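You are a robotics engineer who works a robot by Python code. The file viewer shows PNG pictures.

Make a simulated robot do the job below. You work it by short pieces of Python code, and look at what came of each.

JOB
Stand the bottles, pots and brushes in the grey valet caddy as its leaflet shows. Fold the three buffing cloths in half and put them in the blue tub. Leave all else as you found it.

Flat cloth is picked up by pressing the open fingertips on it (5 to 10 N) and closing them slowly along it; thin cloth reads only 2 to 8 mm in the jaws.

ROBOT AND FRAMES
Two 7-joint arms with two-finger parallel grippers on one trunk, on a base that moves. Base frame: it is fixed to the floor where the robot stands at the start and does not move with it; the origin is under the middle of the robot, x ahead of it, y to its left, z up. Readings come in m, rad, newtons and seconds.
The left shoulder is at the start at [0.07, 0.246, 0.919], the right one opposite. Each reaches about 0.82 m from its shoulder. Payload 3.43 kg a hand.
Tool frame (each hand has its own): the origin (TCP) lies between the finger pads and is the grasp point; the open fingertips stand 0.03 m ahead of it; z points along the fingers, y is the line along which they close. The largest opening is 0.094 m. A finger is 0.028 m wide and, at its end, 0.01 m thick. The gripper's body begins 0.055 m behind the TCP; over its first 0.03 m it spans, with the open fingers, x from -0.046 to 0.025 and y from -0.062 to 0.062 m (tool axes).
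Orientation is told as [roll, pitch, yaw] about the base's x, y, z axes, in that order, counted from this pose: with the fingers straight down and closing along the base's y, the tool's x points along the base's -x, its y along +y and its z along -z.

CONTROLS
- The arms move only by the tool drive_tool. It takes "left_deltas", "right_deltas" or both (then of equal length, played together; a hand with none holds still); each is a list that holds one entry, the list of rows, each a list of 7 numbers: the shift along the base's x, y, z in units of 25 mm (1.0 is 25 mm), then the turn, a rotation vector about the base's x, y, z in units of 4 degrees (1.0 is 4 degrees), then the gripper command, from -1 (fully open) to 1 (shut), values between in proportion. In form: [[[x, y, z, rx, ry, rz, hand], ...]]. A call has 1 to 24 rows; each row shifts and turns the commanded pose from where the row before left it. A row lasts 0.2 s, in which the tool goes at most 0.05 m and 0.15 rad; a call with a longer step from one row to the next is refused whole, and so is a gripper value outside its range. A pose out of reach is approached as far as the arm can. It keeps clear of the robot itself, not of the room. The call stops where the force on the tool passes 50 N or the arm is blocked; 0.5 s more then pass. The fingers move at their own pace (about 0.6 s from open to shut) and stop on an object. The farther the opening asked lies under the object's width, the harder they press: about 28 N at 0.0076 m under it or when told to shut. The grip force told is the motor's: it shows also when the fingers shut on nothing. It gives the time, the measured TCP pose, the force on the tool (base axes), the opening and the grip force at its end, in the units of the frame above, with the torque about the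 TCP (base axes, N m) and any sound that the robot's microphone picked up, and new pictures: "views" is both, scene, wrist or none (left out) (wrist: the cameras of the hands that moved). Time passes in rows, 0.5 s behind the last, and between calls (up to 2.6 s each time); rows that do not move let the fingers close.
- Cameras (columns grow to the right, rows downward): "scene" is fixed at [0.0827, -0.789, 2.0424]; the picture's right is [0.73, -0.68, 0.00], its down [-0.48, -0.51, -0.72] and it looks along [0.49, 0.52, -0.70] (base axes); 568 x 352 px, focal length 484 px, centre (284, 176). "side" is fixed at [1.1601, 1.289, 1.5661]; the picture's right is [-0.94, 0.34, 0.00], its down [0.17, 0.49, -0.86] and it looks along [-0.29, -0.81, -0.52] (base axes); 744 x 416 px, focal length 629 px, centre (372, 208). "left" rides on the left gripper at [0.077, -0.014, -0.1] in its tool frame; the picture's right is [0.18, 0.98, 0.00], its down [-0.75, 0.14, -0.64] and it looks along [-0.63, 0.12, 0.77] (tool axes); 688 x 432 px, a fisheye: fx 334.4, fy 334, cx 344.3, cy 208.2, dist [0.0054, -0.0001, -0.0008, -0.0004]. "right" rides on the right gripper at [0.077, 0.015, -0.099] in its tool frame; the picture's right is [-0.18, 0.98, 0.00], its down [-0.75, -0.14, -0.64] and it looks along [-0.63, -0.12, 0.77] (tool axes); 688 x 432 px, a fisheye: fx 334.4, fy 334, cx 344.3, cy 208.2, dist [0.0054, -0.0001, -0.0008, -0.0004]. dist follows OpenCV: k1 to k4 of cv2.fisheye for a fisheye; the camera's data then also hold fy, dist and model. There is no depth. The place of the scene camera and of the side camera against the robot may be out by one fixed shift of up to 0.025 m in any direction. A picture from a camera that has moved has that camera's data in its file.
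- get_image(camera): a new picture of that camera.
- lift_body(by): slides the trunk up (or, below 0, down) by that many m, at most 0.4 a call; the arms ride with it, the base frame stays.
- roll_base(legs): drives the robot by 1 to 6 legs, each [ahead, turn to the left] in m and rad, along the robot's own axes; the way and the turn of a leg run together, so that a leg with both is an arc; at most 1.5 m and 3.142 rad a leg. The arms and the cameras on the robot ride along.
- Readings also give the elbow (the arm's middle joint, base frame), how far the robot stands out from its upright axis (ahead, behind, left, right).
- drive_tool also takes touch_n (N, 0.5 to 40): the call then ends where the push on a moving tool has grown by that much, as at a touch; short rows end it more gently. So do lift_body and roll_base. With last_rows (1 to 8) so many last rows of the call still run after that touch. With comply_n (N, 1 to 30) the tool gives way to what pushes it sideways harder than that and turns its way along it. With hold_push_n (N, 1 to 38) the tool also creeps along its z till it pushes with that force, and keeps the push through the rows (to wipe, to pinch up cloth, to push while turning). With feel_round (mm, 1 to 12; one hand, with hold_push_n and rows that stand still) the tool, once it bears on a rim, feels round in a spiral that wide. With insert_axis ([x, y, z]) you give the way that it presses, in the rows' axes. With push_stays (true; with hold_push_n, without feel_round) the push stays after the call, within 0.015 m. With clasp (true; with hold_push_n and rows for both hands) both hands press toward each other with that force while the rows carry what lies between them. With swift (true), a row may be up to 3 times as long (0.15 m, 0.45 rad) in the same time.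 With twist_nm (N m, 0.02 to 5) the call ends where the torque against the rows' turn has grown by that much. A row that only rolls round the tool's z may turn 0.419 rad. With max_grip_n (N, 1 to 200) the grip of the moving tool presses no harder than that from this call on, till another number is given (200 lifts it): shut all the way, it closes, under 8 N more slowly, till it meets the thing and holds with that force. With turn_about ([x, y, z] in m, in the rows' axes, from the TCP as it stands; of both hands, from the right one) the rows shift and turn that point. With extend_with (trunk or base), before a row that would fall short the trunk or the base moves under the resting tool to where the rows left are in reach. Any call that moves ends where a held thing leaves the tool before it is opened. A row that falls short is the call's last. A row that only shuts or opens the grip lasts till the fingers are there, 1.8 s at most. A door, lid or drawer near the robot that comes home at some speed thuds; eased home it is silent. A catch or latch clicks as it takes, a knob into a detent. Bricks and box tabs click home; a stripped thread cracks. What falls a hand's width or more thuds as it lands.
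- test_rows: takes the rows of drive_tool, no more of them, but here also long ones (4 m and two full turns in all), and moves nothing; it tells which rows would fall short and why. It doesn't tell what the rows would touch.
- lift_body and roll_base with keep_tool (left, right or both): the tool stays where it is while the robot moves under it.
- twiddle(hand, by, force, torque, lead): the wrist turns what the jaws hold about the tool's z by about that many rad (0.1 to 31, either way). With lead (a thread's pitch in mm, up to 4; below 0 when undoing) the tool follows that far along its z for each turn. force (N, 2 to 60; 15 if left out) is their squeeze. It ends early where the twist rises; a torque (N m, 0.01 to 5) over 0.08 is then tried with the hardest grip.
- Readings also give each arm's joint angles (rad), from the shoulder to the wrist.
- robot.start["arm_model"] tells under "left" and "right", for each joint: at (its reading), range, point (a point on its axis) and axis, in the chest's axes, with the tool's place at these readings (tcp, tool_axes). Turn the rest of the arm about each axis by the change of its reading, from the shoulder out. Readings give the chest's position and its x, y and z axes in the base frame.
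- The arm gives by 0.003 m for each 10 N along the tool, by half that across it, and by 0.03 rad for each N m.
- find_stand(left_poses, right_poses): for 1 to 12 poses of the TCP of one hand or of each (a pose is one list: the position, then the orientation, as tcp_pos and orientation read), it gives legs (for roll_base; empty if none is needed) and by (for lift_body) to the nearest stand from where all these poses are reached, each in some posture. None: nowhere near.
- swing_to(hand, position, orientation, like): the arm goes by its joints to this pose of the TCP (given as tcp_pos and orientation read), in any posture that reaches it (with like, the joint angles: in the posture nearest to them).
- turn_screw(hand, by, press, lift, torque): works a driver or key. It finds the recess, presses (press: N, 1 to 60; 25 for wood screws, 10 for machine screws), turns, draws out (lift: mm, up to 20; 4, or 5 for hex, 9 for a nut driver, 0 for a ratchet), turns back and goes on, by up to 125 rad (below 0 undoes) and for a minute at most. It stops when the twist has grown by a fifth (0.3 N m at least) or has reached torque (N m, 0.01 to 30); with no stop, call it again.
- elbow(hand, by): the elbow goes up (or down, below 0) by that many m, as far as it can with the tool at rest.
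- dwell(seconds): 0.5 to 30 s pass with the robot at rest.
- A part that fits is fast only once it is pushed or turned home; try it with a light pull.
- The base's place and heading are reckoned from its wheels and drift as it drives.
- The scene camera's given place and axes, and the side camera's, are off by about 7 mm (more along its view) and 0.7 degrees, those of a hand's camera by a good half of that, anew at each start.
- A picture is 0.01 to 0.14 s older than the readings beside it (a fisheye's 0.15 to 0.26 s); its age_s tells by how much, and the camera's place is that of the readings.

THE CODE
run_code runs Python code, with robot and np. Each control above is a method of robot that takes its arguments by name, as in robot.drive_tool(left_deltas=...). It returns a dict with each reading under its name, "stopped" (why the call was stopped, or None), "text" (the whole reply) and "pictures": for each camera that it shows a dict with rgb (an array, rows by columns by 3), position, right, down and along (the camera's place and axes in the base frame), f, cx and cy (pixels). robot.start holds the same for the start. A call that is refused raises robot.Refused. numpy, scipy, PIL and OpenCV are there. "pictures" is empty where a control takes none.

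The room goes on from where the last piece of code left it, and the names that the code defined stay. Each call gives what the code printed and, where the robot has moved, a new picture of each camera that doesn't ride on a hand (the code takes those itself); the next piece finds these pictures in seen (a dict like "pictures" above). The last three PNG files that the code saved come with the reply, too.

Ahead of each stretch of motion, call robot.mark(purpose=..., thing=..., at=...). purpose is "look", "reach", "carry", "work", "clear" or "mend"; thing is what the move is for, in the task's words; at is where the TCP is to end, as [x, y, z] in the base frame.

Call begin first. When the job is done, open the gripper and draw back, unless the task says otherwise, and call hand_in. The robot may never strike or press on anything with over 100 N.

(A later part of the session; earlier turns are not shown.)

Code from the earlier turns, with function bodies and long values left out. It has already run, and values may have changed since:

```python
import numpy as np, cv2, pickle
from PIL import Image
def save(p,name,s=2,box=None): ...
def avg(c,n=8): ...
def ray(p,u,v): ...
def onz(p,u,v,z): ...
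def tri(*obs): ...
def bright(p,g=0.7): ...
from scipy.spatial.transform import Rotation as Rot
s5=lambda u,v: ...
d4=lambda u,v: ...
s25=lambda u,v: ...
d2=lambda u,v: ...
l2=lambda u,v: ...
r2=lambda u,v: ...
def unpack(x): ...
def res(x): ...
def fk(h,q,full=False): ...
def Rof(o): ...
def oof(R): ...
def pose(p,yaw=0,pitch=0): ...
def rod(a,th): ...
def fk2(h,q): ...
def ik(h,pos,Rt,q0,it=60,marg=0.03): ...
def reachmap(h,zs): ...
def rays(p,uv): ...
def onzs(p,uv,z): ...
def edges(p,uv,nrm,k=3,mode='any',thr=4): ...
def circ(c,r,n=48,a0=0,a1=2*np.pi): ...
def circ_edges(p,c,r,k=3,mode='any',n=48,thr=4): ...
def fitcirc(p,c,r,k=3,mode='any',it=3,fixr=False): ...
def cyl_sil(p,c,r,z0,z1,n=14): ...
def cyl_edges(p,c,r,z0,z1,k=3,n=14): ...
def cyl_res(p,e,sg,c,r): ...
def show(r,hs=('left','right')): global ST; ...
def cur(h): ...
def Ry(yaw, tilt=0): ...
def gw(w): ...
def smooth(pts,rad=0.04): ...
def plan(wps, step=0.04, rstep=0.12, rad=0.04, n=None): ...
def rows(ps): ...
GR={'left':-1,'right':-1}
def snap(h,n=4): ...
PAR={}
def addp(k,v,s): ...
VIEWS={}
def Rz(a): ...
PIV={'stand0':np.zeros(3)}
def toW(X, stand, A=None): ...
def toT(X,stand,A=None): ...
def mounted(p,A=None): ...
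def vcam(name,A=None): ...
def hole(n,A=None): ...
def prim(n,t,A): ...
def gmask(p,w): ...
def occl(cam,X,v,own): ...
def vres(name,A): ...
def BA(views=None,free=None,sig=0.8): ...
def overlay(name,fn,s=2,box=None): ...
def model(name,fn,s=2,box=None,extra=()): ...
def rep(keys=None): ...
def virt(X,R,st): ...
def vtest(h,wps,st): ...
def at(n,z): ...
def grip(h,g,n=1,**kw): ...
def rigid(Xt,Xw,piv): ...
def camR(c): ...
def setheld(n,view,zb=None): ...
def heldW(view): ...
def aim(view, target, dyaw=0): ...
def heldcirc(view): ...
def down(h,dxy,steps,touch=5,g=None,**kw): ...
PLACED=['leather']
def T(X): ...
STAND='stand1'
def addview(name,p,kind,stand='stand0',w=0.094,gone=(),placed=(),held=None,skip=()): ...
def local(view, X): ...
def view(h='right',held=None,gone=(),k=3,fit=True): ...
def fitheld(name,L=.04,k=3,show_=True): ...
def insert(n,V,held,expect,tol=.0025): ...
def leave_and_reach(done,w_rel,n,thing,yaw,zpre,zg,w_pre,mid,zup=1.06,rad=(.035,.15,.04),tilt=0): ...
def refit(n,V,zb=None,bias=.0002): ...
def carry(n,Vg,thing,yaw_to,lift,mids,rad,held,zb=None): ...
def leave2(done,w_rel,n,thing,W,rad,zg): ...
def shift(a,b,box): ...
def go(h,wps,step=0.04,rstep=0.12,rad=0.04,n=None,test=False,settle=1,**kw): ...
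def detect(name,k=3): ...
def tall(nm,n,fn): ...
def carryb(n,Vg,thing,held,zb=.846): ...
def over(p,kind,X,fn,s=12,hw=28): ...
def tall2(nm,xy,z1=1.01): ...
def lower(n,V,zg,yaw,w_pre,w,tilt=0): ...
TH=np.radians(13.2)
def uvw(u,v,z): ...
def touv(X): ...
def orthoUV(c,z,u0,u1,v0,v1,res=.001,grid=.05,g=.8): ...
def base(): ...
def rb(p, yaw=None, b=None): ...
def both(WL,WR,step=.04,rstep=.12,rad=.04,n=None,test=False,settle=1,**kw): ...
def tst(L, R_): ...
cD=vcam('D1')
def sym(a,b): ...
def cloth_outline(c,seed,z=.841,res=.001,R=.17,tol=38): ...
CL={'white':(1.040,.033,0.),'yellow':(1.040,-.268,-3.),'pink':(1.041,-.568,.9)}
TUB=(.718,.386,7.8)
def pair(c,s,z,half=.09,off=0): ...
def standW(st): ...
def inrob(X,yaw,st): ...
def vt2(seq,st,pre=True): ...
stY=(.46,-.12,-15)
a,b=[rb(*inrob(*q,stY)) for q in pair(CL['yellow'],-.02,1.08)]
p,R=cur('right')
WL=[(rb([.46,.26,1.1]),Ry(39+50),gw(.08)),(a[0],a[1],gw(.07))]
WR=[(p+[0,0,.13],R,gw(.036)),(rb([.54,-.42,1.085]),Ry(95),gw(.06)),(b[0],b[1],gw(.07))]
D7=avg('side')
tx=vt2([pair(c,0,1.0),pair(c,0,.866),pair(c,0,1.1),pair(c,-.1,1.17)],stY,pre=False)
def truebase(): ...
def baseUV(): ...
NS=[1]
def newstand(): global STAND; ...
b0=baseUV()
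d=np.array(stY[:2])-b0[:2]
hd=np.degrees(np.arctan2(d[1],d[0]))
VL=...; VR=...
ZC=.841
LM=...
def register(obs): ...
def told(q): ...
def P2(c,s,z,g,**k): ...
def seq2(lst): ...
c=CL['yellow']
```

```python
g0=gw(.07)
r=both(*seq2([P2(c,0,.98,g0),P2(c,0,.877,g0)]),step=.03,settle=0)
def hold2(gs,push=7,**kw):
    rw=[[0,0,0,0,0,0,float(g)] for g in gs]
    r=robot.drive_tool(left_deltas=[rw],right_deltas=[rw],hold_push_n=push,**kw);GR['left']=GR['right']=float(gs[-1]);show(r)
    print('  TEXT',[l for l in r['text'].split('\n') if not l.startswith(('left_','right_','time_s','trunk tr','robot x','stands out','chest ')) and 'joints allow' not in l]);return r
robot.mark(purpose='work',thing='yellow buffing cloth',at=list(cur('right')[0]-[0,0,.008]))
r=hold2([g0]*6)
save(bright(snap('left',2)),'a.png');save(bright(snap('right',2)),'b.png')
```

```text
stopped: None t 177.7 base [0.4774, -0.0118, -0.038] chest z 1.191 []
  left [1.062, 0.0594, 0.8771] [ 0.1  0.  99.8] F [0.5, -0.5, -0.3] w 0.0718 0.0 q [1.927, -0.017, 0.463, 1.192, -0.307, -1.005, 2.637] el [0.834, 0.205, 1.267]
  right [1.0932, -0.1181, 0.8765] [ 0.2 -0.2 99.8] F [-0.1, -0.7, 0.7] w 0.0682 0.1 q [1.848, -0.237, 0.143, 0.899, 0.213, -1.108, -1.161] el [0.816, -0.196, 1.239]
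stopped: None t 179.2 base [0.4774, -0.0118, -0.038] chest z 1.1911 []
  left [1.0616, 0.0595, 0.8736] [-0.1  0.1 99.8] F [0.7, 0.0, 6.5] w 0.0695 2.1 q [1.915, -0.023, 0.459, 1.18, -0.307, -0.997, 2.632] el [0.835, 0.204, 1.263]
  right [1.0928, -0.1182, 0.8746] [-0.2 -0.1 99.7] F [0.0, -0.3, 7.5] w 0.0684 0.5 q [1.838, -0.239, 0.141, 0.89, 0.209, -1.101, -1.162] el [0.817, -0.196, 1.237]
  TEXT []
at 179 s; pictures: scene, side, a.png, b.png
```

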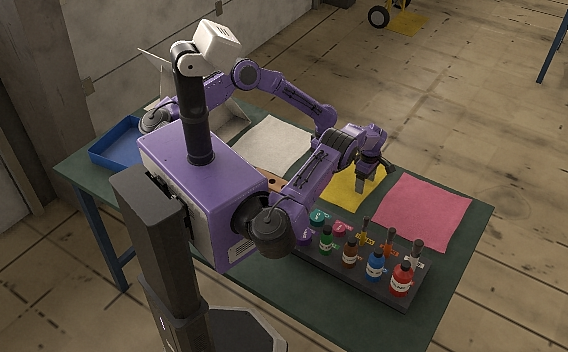

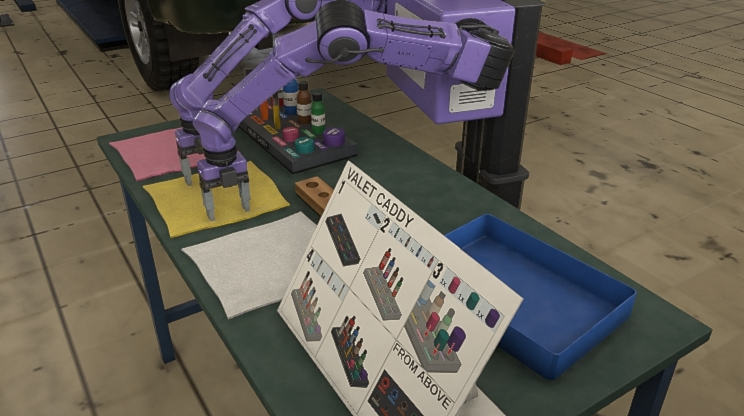

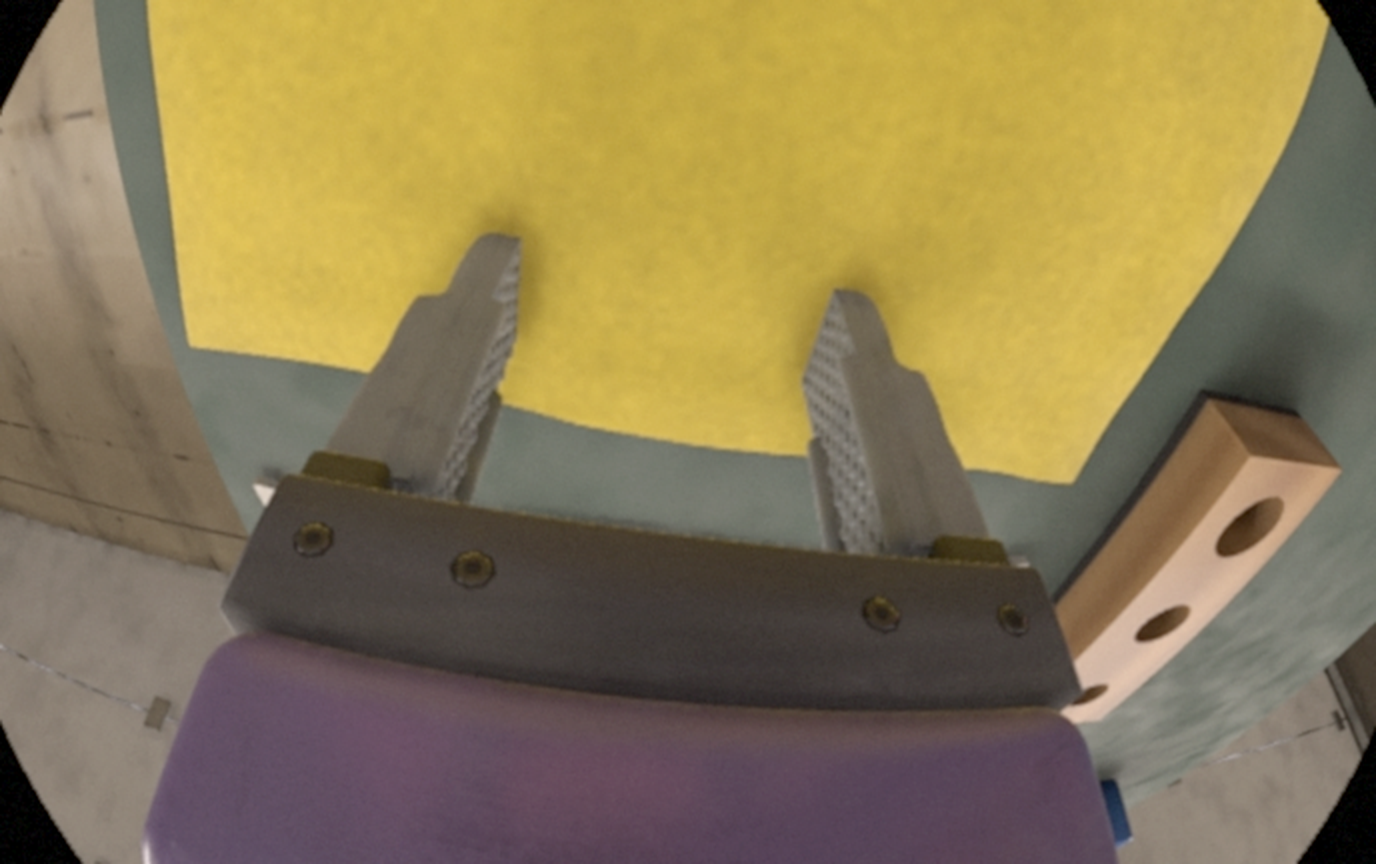

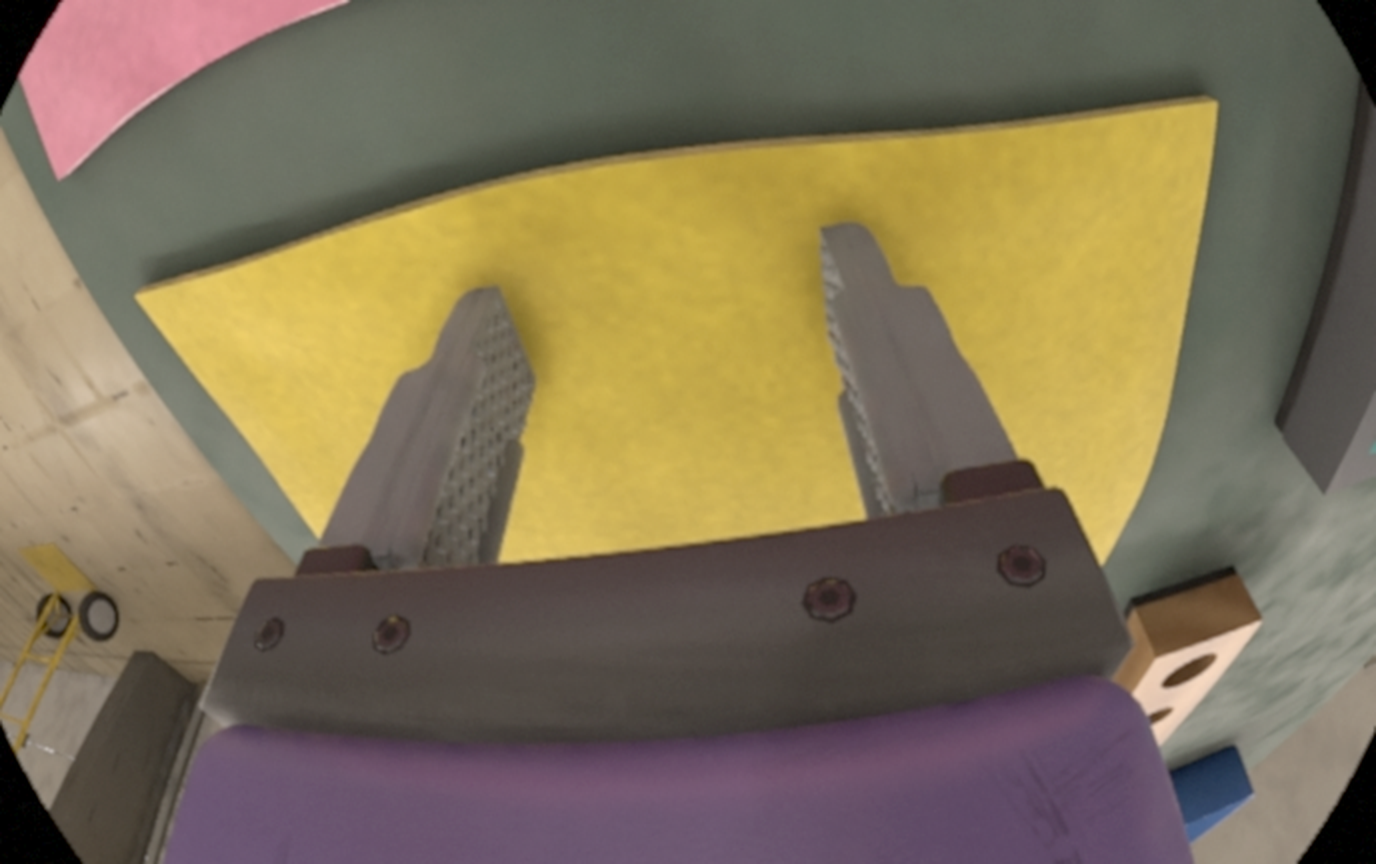

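```python
r=hold2(list(np.linspace(g0,1,13)[1:])+[1,1])
save(bright(snap('left',2)),'a.png');save(bright(snap('right',2)),'b.png');save(bright(avg('side',4)),'c.png',6,(110,120,310,260))
```

```text
stopped: None t 187.1 base [0.4774, -0.0118, -0.038] chest z 1.191 []
  left [1.0611, 0.0594, 0.8736] [ -0.3   0.2 100.1] F [0.5, 0.1, 7.6] w 0.0086 14.1 q [1.92, -0.024, 0.452, 1.189, -0.304, -0.986, 2.632] el [0.835, 0.203, 1.265]
  right [1.0925, -0.1178, 0.8746] [ -0.2  -0.2 100.2] F [0.4, -0.5, 6.5] w 0.0087 10.6 q [1.84, -0.237, 0.145, 0.894, 0.204, -1.1, -1.168] el [0.817, -0.197, 1.237]
  TEXT []
at 187 s; pictures: scene, side, a.png, b.png, c.png
```

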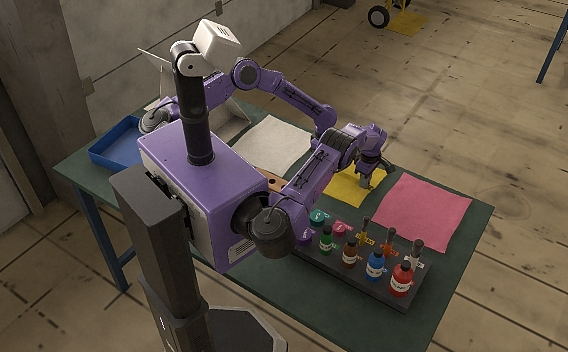

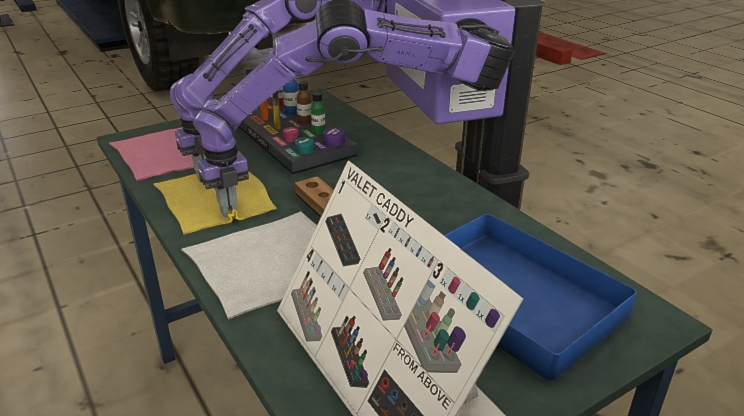

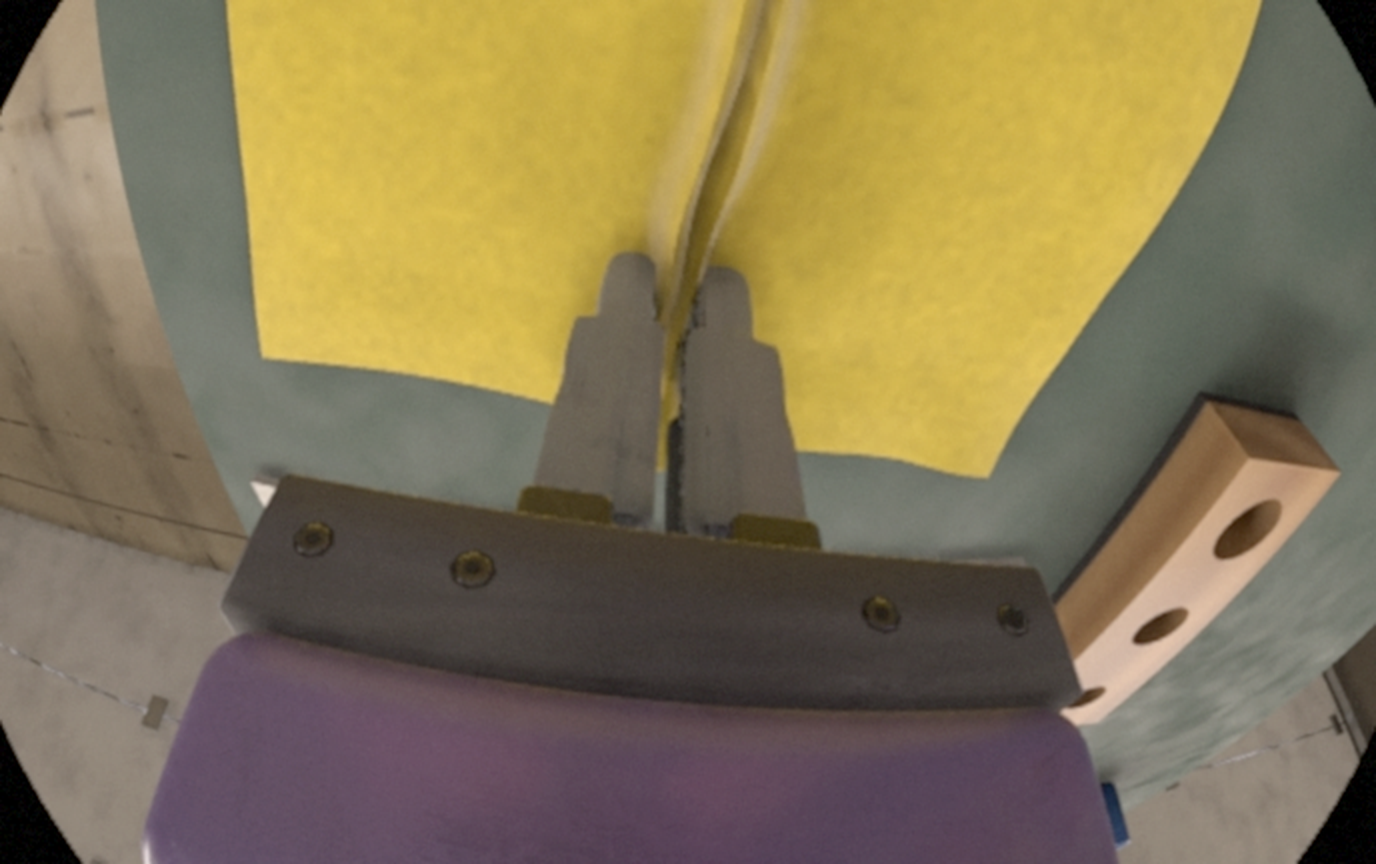

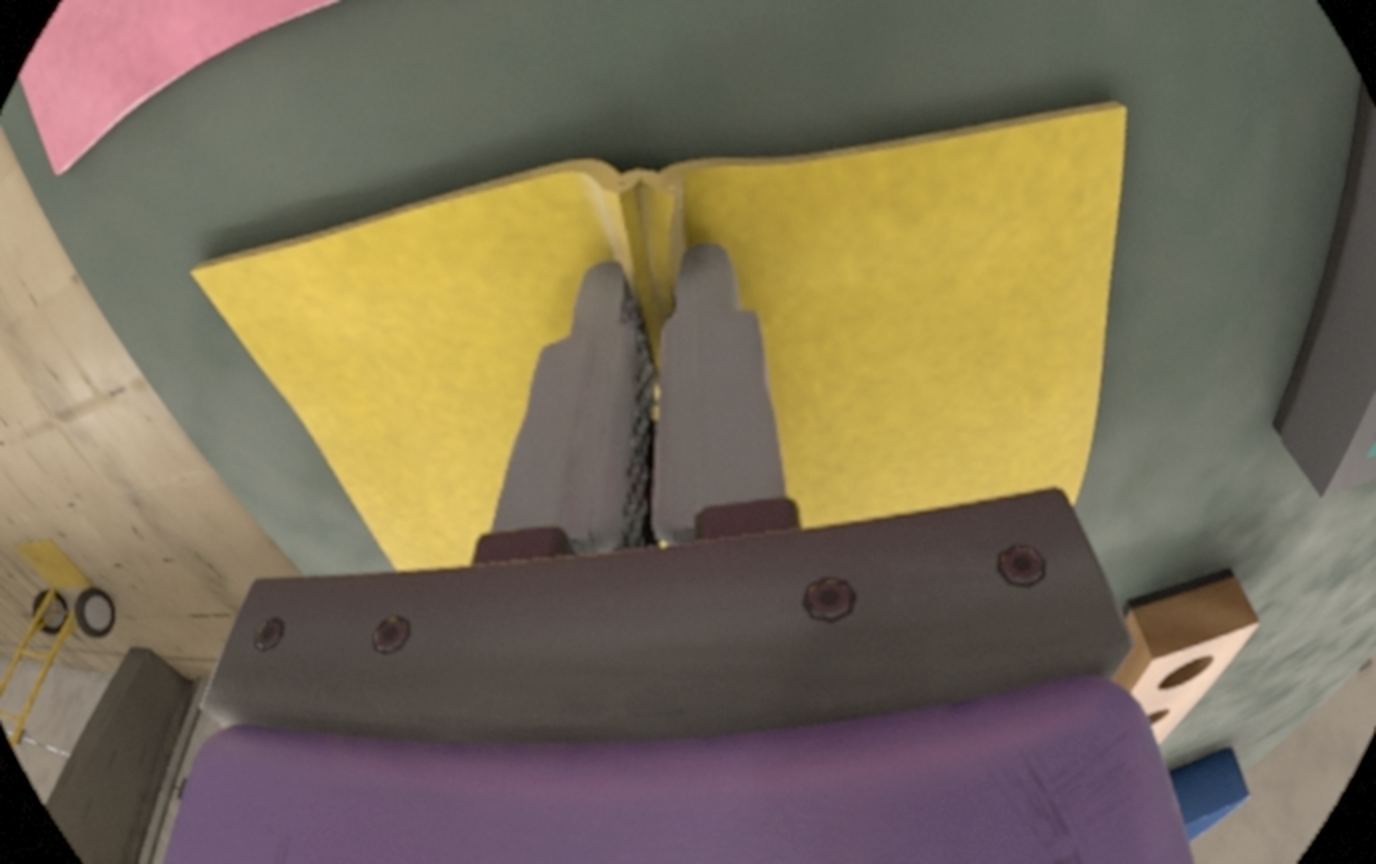

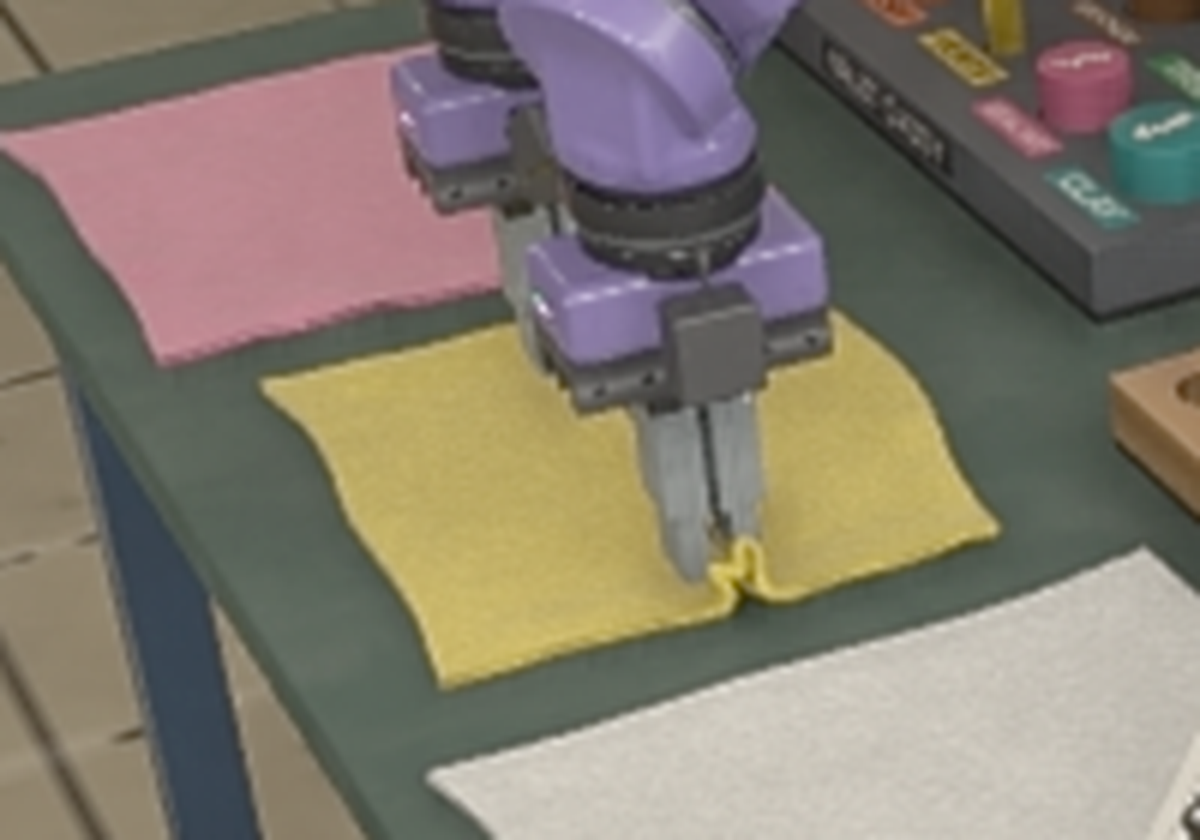

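```python
robot.mark(purpose='work',thing='yellow buffing cloth',at=list(P2(c,-.02,1.06,1)[1][0]))
r=both(*seq2([P2(c,0,1.0,1),P2(c,0,1.04,1)]),step=.018,settle=2)
save(bright(snap('left',2)),'a.png');save(bright(snap('right',2)),'b.png');save(bright(avg('side',4)),'c.png',6,(110,70,310,250))
```

```text
stopped: None t 189.8 base [0.4774, -0.0118, -0.038] chest z 1.1903 []
  left [1.0633, 0.0594, 1.0356] [  0.   -0.1 100. ] F [0.7, -1.1, -0.7] w 0.0082 12.7 q [2.239, 0.047, 0.541, 1.265, -0.131, -1.314, 2.712] el [0.798, 0.223, 1.35]
  right [1.0955, -0.1178, 1.0355] [ 0.3 -0.1 99.6] F [-0.3, 0.2, -0.1] w 0.0086 9.8 q [2.168, -0.19, 0.237, 0.981, 0.302, -1.401, -1.052] el [0.788, -0.206, 1.326]
at 191 s; pictures: scene, side, a.png, b.png, c.png
```

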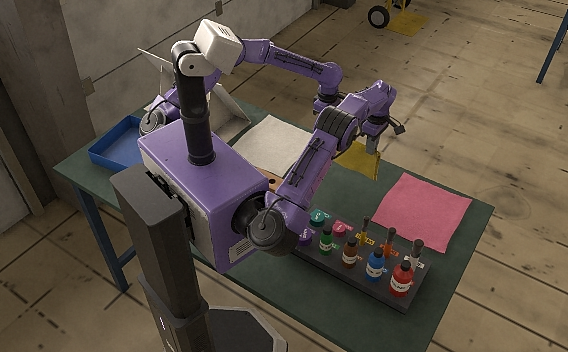

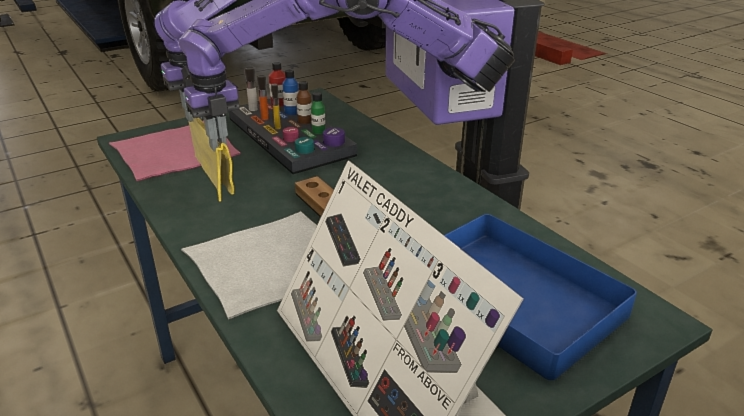

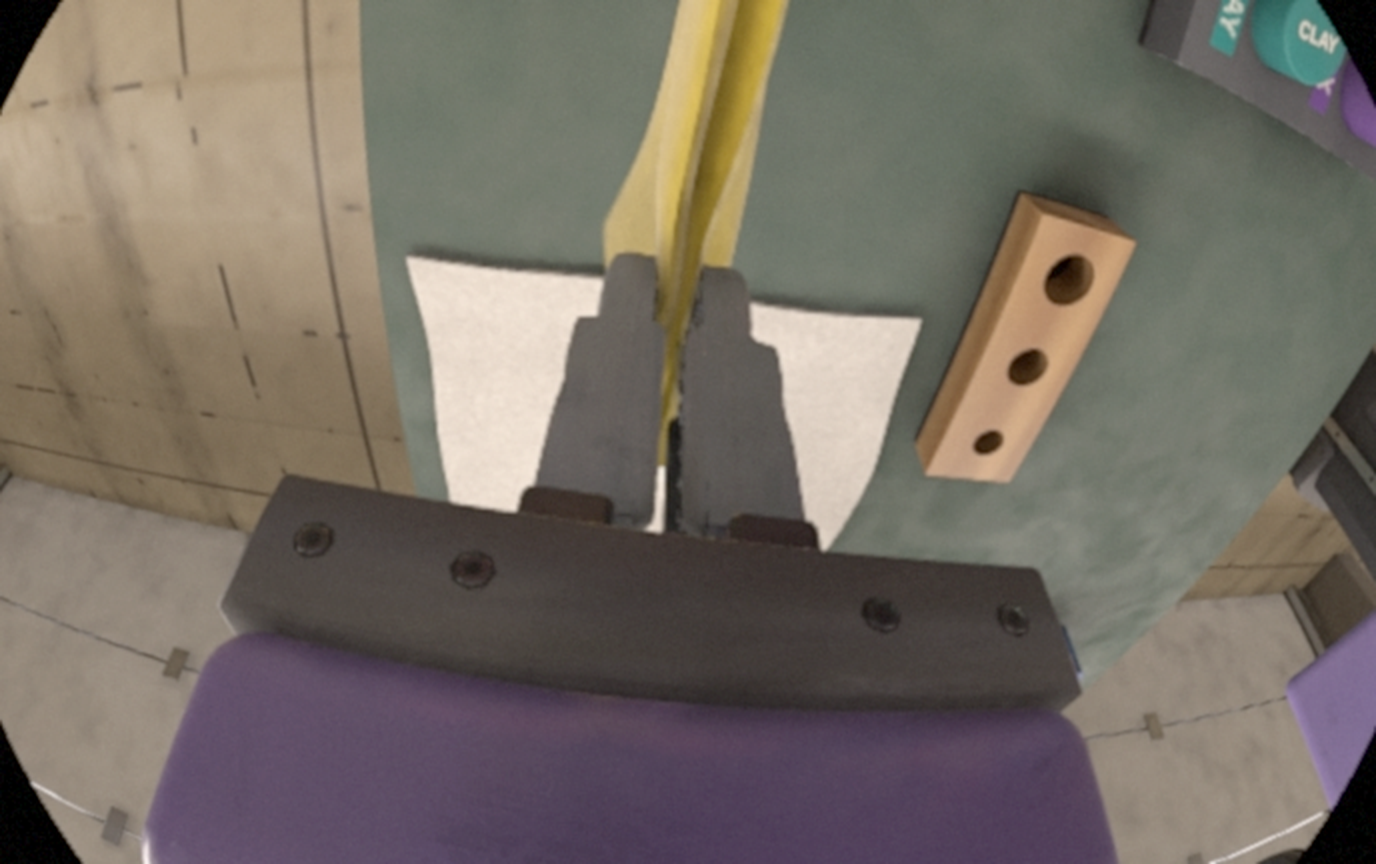

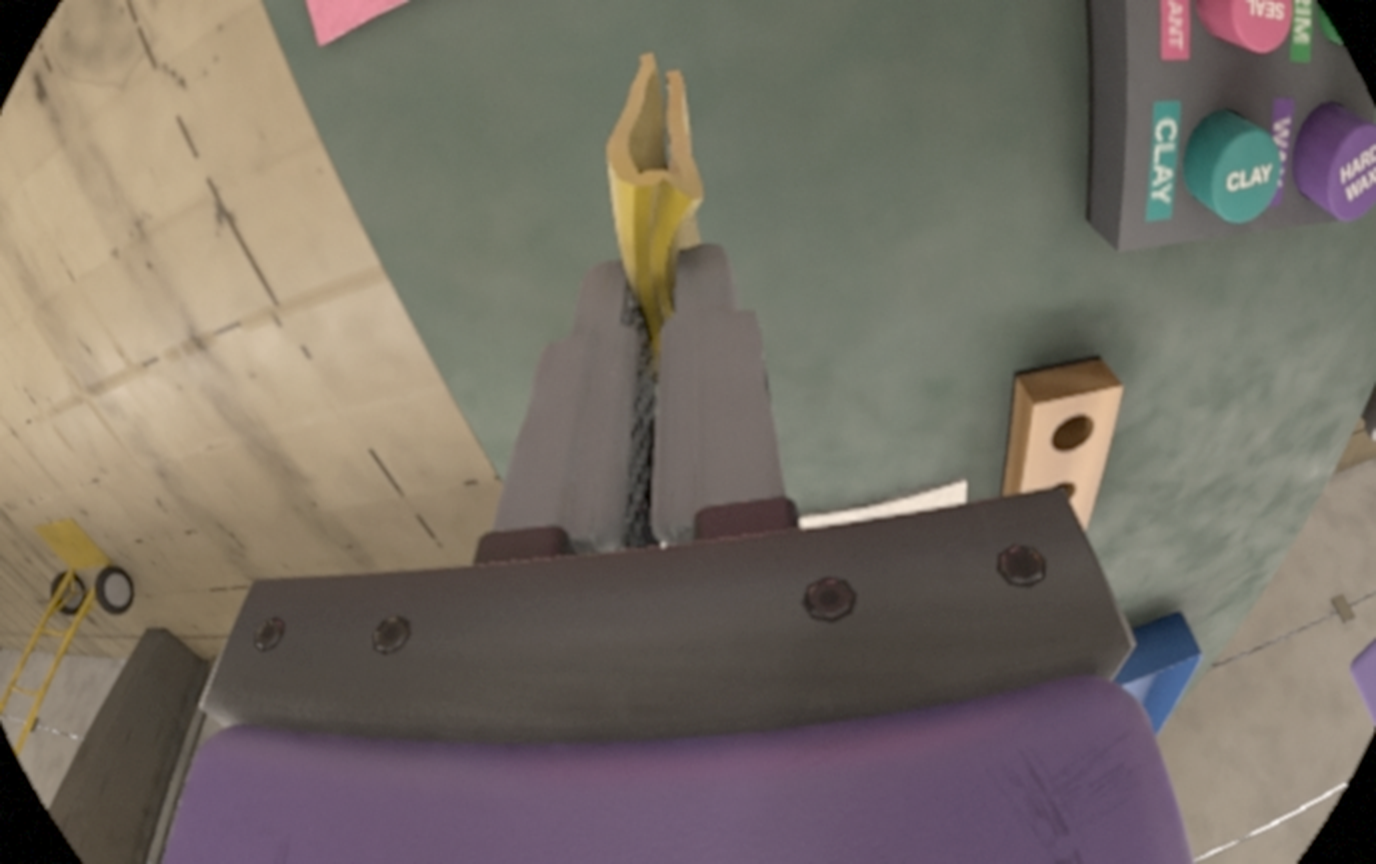

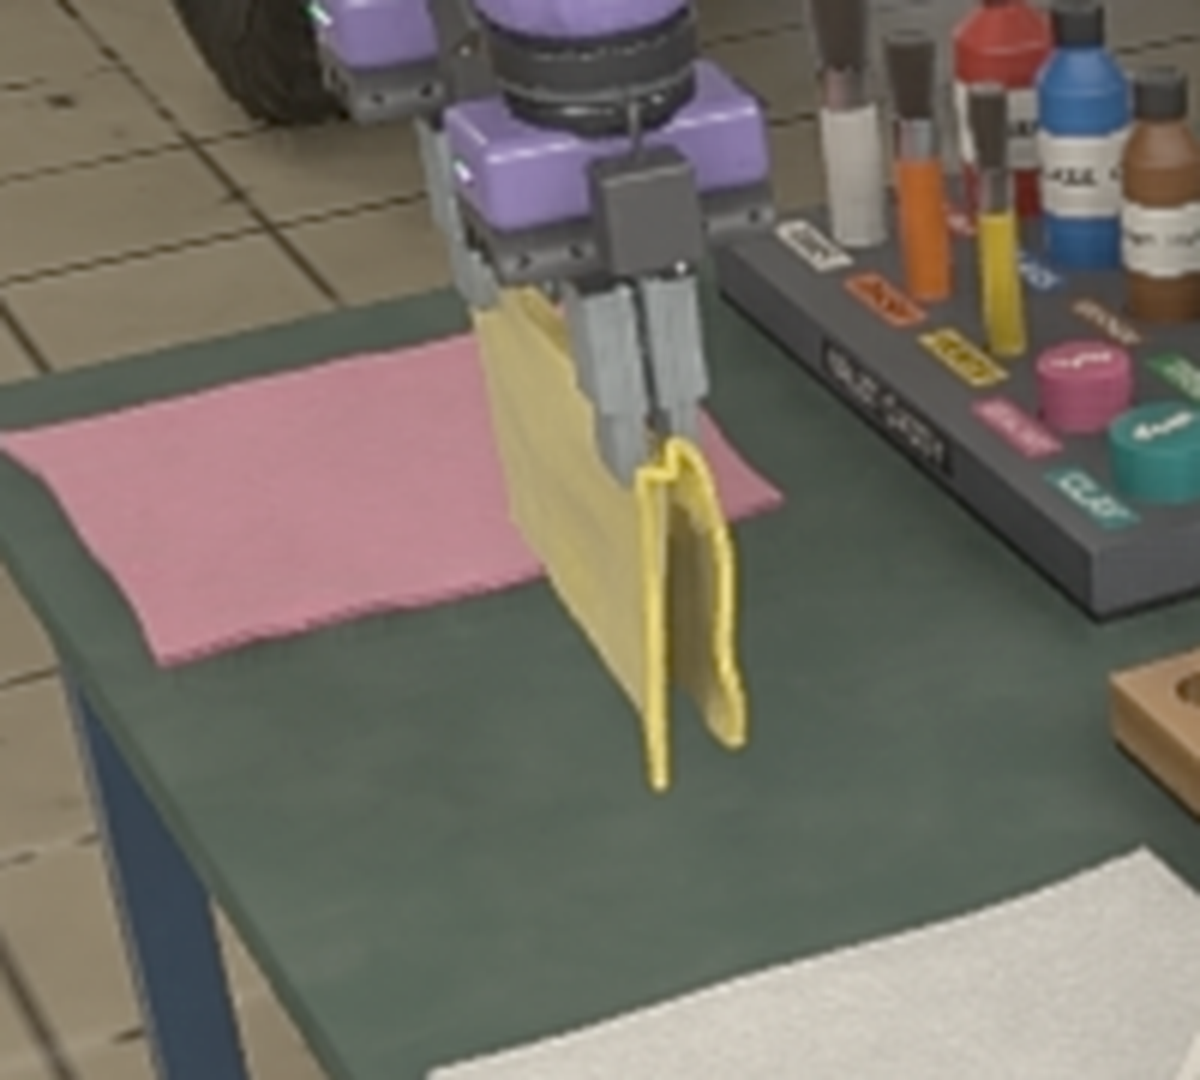

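```python
def pairnow():
    (pl,Rl),(pr,Rr)=cur('left'),cur('right');d=pl-pr
    return (pl+pr)/2,np.degrees(np.arctan2(d[1],d[0]))-90,np.linalg.norm(d[:2])/2
def rigid2(wps,step=.035,rstep=.1,rad=.04,half=.09,test=False,settle=1,n=None,**kw):
    # wps: (centre in told frame, angle of the closing direction in deg, grip[, tilt])
    c0,a0,_=pairnow()
    def RR(a,t=0): return Rot.from_euler('z',a,degrees=True).as_matrix()@Rot.from_euler('y',t,degrees=True).as_matrix()
    Rl=cur('left')[1];R0_=Rl@Ry(90).T
    w=[(c0,R0_,GR['left'])]+[(np.array(x[0],float),RR(x[1],x[3] if len(x)>3 else 0),x[2]) for x in wps]
    ps=plan(w,step,rstep,rad,n)
    if test and len(ps)>25: ps=plan(w,step,rstep,rad,24)
    rw={}
    for h,sg in (('left',1),('right',-1)):
        q=[(c+R@[0,sg*half,0],R@Ry(90),g) for c,R,g in ps];p0,Rc=cur(h);e=p0-q[0][0];eR=Rot.from_matrix(Rc@q[0][1].T).as_rotvec();N=len(q)-1
        q=[(a+e*max(0,1-i/min(N,4)),Rot.from_rotvec(eR*max(0,1-i/min(N,4))).as_matrix()@b,g) for i,(a,b,g) in enumerate(q)]
        rw[h]=rows(q)
    if test: return robot.test_rows(left_deltas=[rw['left']],right_deltas=[rw['right']])['text']
    for h in rw: rw[h]+=[[0,0,0,0,0,0,rw[h][-1][6]]]*settle
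    for i in range(0,len(rw['left']),24):
        r=robot.drive_tool(left_deltas=[rw['left'][i:i+24]],right_deltas=[rw['right'][i:i+24]],**kw)
        if r['stopped']: break
    GR['left']=GR['right']=wps[-1][2];show(r)
    ex=[l for l in r['text'].split('\n') if not l.startswith(('left_','right_','time_s','trunk tr','robot x','stands out','chest ')) and 'joints allow' not in l]
    if ex: print('  TEXT',ex)
    return r
def cw(c,s,z,g,off=0,tilt=0,st=None):
    X,yaw=pair(c,s,z,half=0,off=off)[0]
    if st is None: return (T(X),yaw-90-np.degrees(PAR[STAND][2]),g,tilt)
    Xr,yr=inrob(X,yaw,st);return (rb(Xr),yr-90+np.degrees(base()[2]),g,tilt)
stT=(.32,.10,33)
c0,a0,_=pairnow()
W=[(c0+[0,0,.07],a0,1),cw(TUB,.07,1.14,1,st=stT)]
tx=rigid2(W+[cw(TUB,.08,1.0,1,st=stT),cw(TUB,-.06,.89,1,st=stT),cw(TUB,-.07,1.08,1,st=stT)],test=True);print(tx)
def legs_back_turn_fwd(st):
    b=baseUV();e=np.array([np.cos(np.radians(b[2])),np.sin(np.radians(b[2]))]);f=np.array([np.cos(np.radians(st[2])),np.sin(np.radians(st[2]))])
    d1,d2=np.linalg.solve(np.c_[e,f],np.array(st[:2])-b[:2]);return [[float(d1),0],[0,float(np.radians(st[2]-b[2]))],[float(d2),0]]
print(legs_back_turn_fwd(stT))
if tx=='every row is in reach':
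    robot.mark(purpose='carry',thing='yellow buffing cloth',at=list(T(pair(TUB,-.05,.89)[1][0])))
    r=rigid2(W,step=.025,settle=0)
    if not r['stopped']:
        r=robot.roll_base(legs=legs_back_turn_fwd(stT));show(r);newstand();print(baseUV())
        r=robot.dwell(seconds=.5);show(r)
        VR=view('right',fit=False);VL=view('left',fit=False);save(bright(VIEWS[VR]['p']),'b.png');save(bright(VIEWS[VL]['p']),'c.png')
```

```text
every row is in reach
[[-0.34280731099952644, 0], [0, 0.8412933618366342], [0.23002955716862583, 0]]
stopped: None t 194.0 base [0.4774, -0.0118, -0.038] chest z 1.1903 []
  left [1.0715, 0.0403, 1.1392] [ 0.2  0.  62.7] F [-0.2, -0.8, -0.3] w 0.008 12.2 q [2.262, 0.063, 0.735, 1.054, -0.07, -1.696, 2.241] el [0.792, 0.223, 1.358]
  right [0.9877, -0.1196, 1.1391] [-0.1  0.2 62.9] F [0.9, -0.2, -0.3] w 0.0084 9.5 q [2.709, -0.152, 0.3, 1.529, 0.391, -1.367, -0.415] el [0.683, -0.211, 1.437]
stopped: None t 200.2 base [0.3123, 0.1758, 0.804] chest z 1.1904 []
  left [0.6672, 0.65, 1.1413] [  0.1  -0.1 110.8] F [0.3, -0.3, 0.3] w 0.008 11.6 q [2.262, 0.061, 0.733, 1.052, -0.068, -1.698, 2.238] el [0.346, 0.565, 1.359]
  right [0.7312, 0.481, 1.1407] [ -0.1   0.1 111.4] F [-0.4, 0.3, 0.4] w 0.0084 9.2 q [2.707, -0.148, 0.3, 1.527, 0.389, -1.368, -0.419] el [0.599, 0.194, 1.437]
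[ 0.3393  0.1048 33.0405]
stopped: None t 201.1 base [0.3123, 0.1757, 0.804] chest z 1.1903 []
  left [0.6693, 0.6522, 1.1395] [  0.2   0.  110.8] F [0.2, -0.5, -0.8] w 0.008 11.7 q [2.262, 0.063, 0.733, 1.052, -0.068, -1.698, 2.238] el [0.346, 0.565, 1.359]
  right [0.7332, 0.483, 1.1391] [  0.    0.1 111.3] F [0.1, 0.0, -0.3] w 0.0084 8.8 q [2.707, -0.148, 0.3, 1.527, 0.389, -1.367, -0.419] el [0.599, 0.194, 1.437]
at 202 s; pictures: scene, side, b.png, c.png
```

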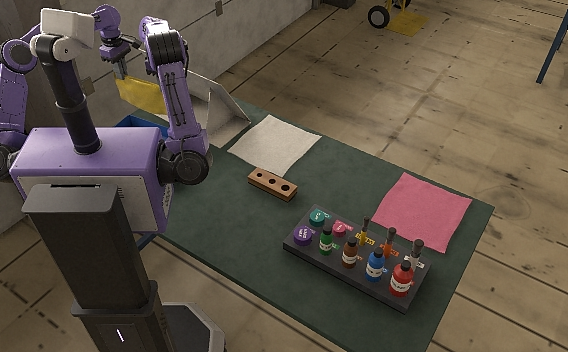

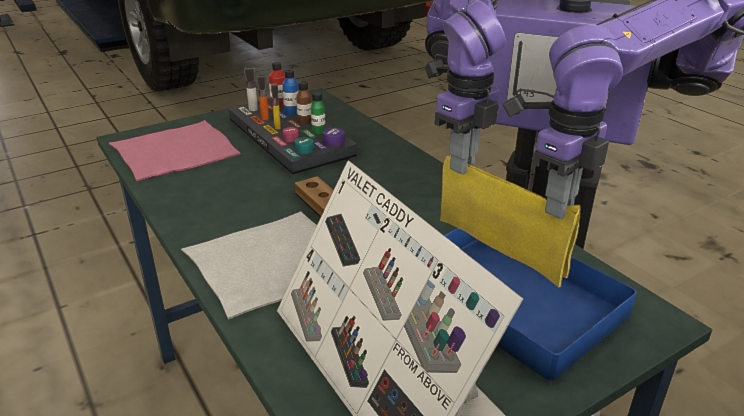

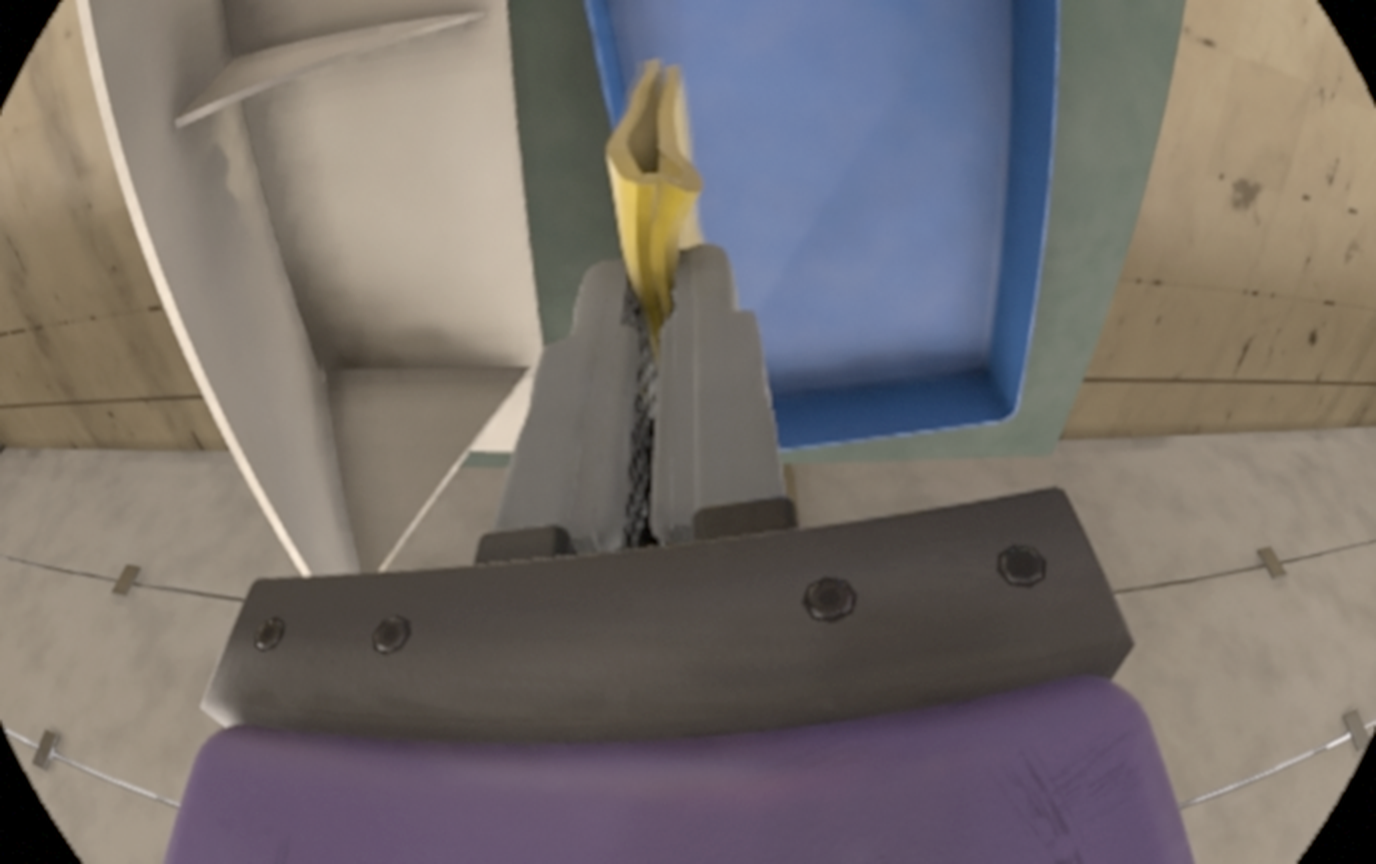

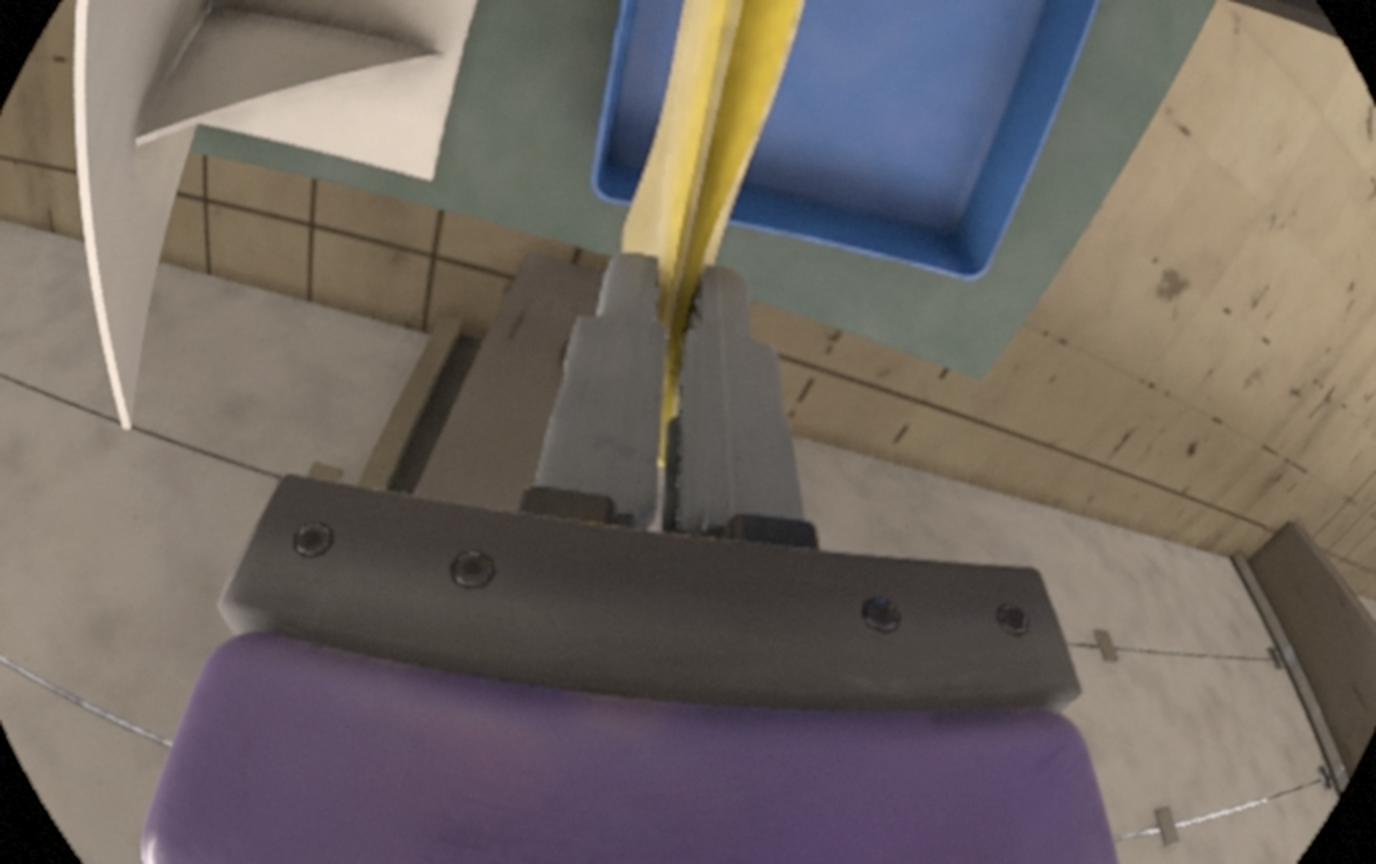

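```python
LM['TNL']=uvw(.482,.626,.838)
register([(VL,'tFL',(597,197)),(VL,'tNL',(980,276)),(VL,'TNL',(982,379)),(VR,'tNL',(1014,414)),(VR,'TNL',(1053,455))])
D8=avg('side',4);save(bright(D8),'a.png',6,(420,130,640,330))
def onplane(c,u,v,X0,nrm):
    o,d=ray(c,u,v);return o+d*((X0-o)@nrm)/(d@nrm)
c0,a0,hf=pairnow();cW=toW(c0,STAND);e1=Rz(np.radians(a0)+PAR[STAND][2])@[1,0,0];print(touv(cW),a0,hf)
for u,v in [(561,287),(441,222)]:
    X=onplane(cD,u,v,cW+.008*e1,e1);print(touv(X),X[2]-cW[2])
Image.fromarray(np.hstack([orthoUV(vcam(VL),.8955,.55,1.0,.15,.62,.0007,.05),orthoUV(vcam(VR),.8955,.55,1.0,.15,.62,.0007,.05)])).save('b.png')
print(tri((vcam(VR),992/2,369/2),(vcam(VL),962/2,232/2)),[touv(x) for x in [tri((vcam(VR),992/2,369/2),(vcam(VL),962/2,232/2))[0]]])
```

```text
stand [0.0031 0.0022 0.0429] was [-0.0059  0.0037  0.003   0.0011] res mm [-1.5  1.8  2.1 -4.9  2.   0.5  0.2 -2.  -2.7  4.5]
[ 0.3477  0.1012 35.3238]
[0.8028 0.4138 1.1404] 20.68952378885703 0.09043208777861982
[0.7898 0.5346 1.0007] -0.13966858527298798
[0.8309 0.3003 1.0032] -0.13720788869539136
(array([0.4547, 0.6392, 0.8623]), [0.0004089411084612917, 0.0004093144972487592]) [array([0.5887, 0.5185, 0.8623])]
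at 202 s; pictures: a.png, b.png
```

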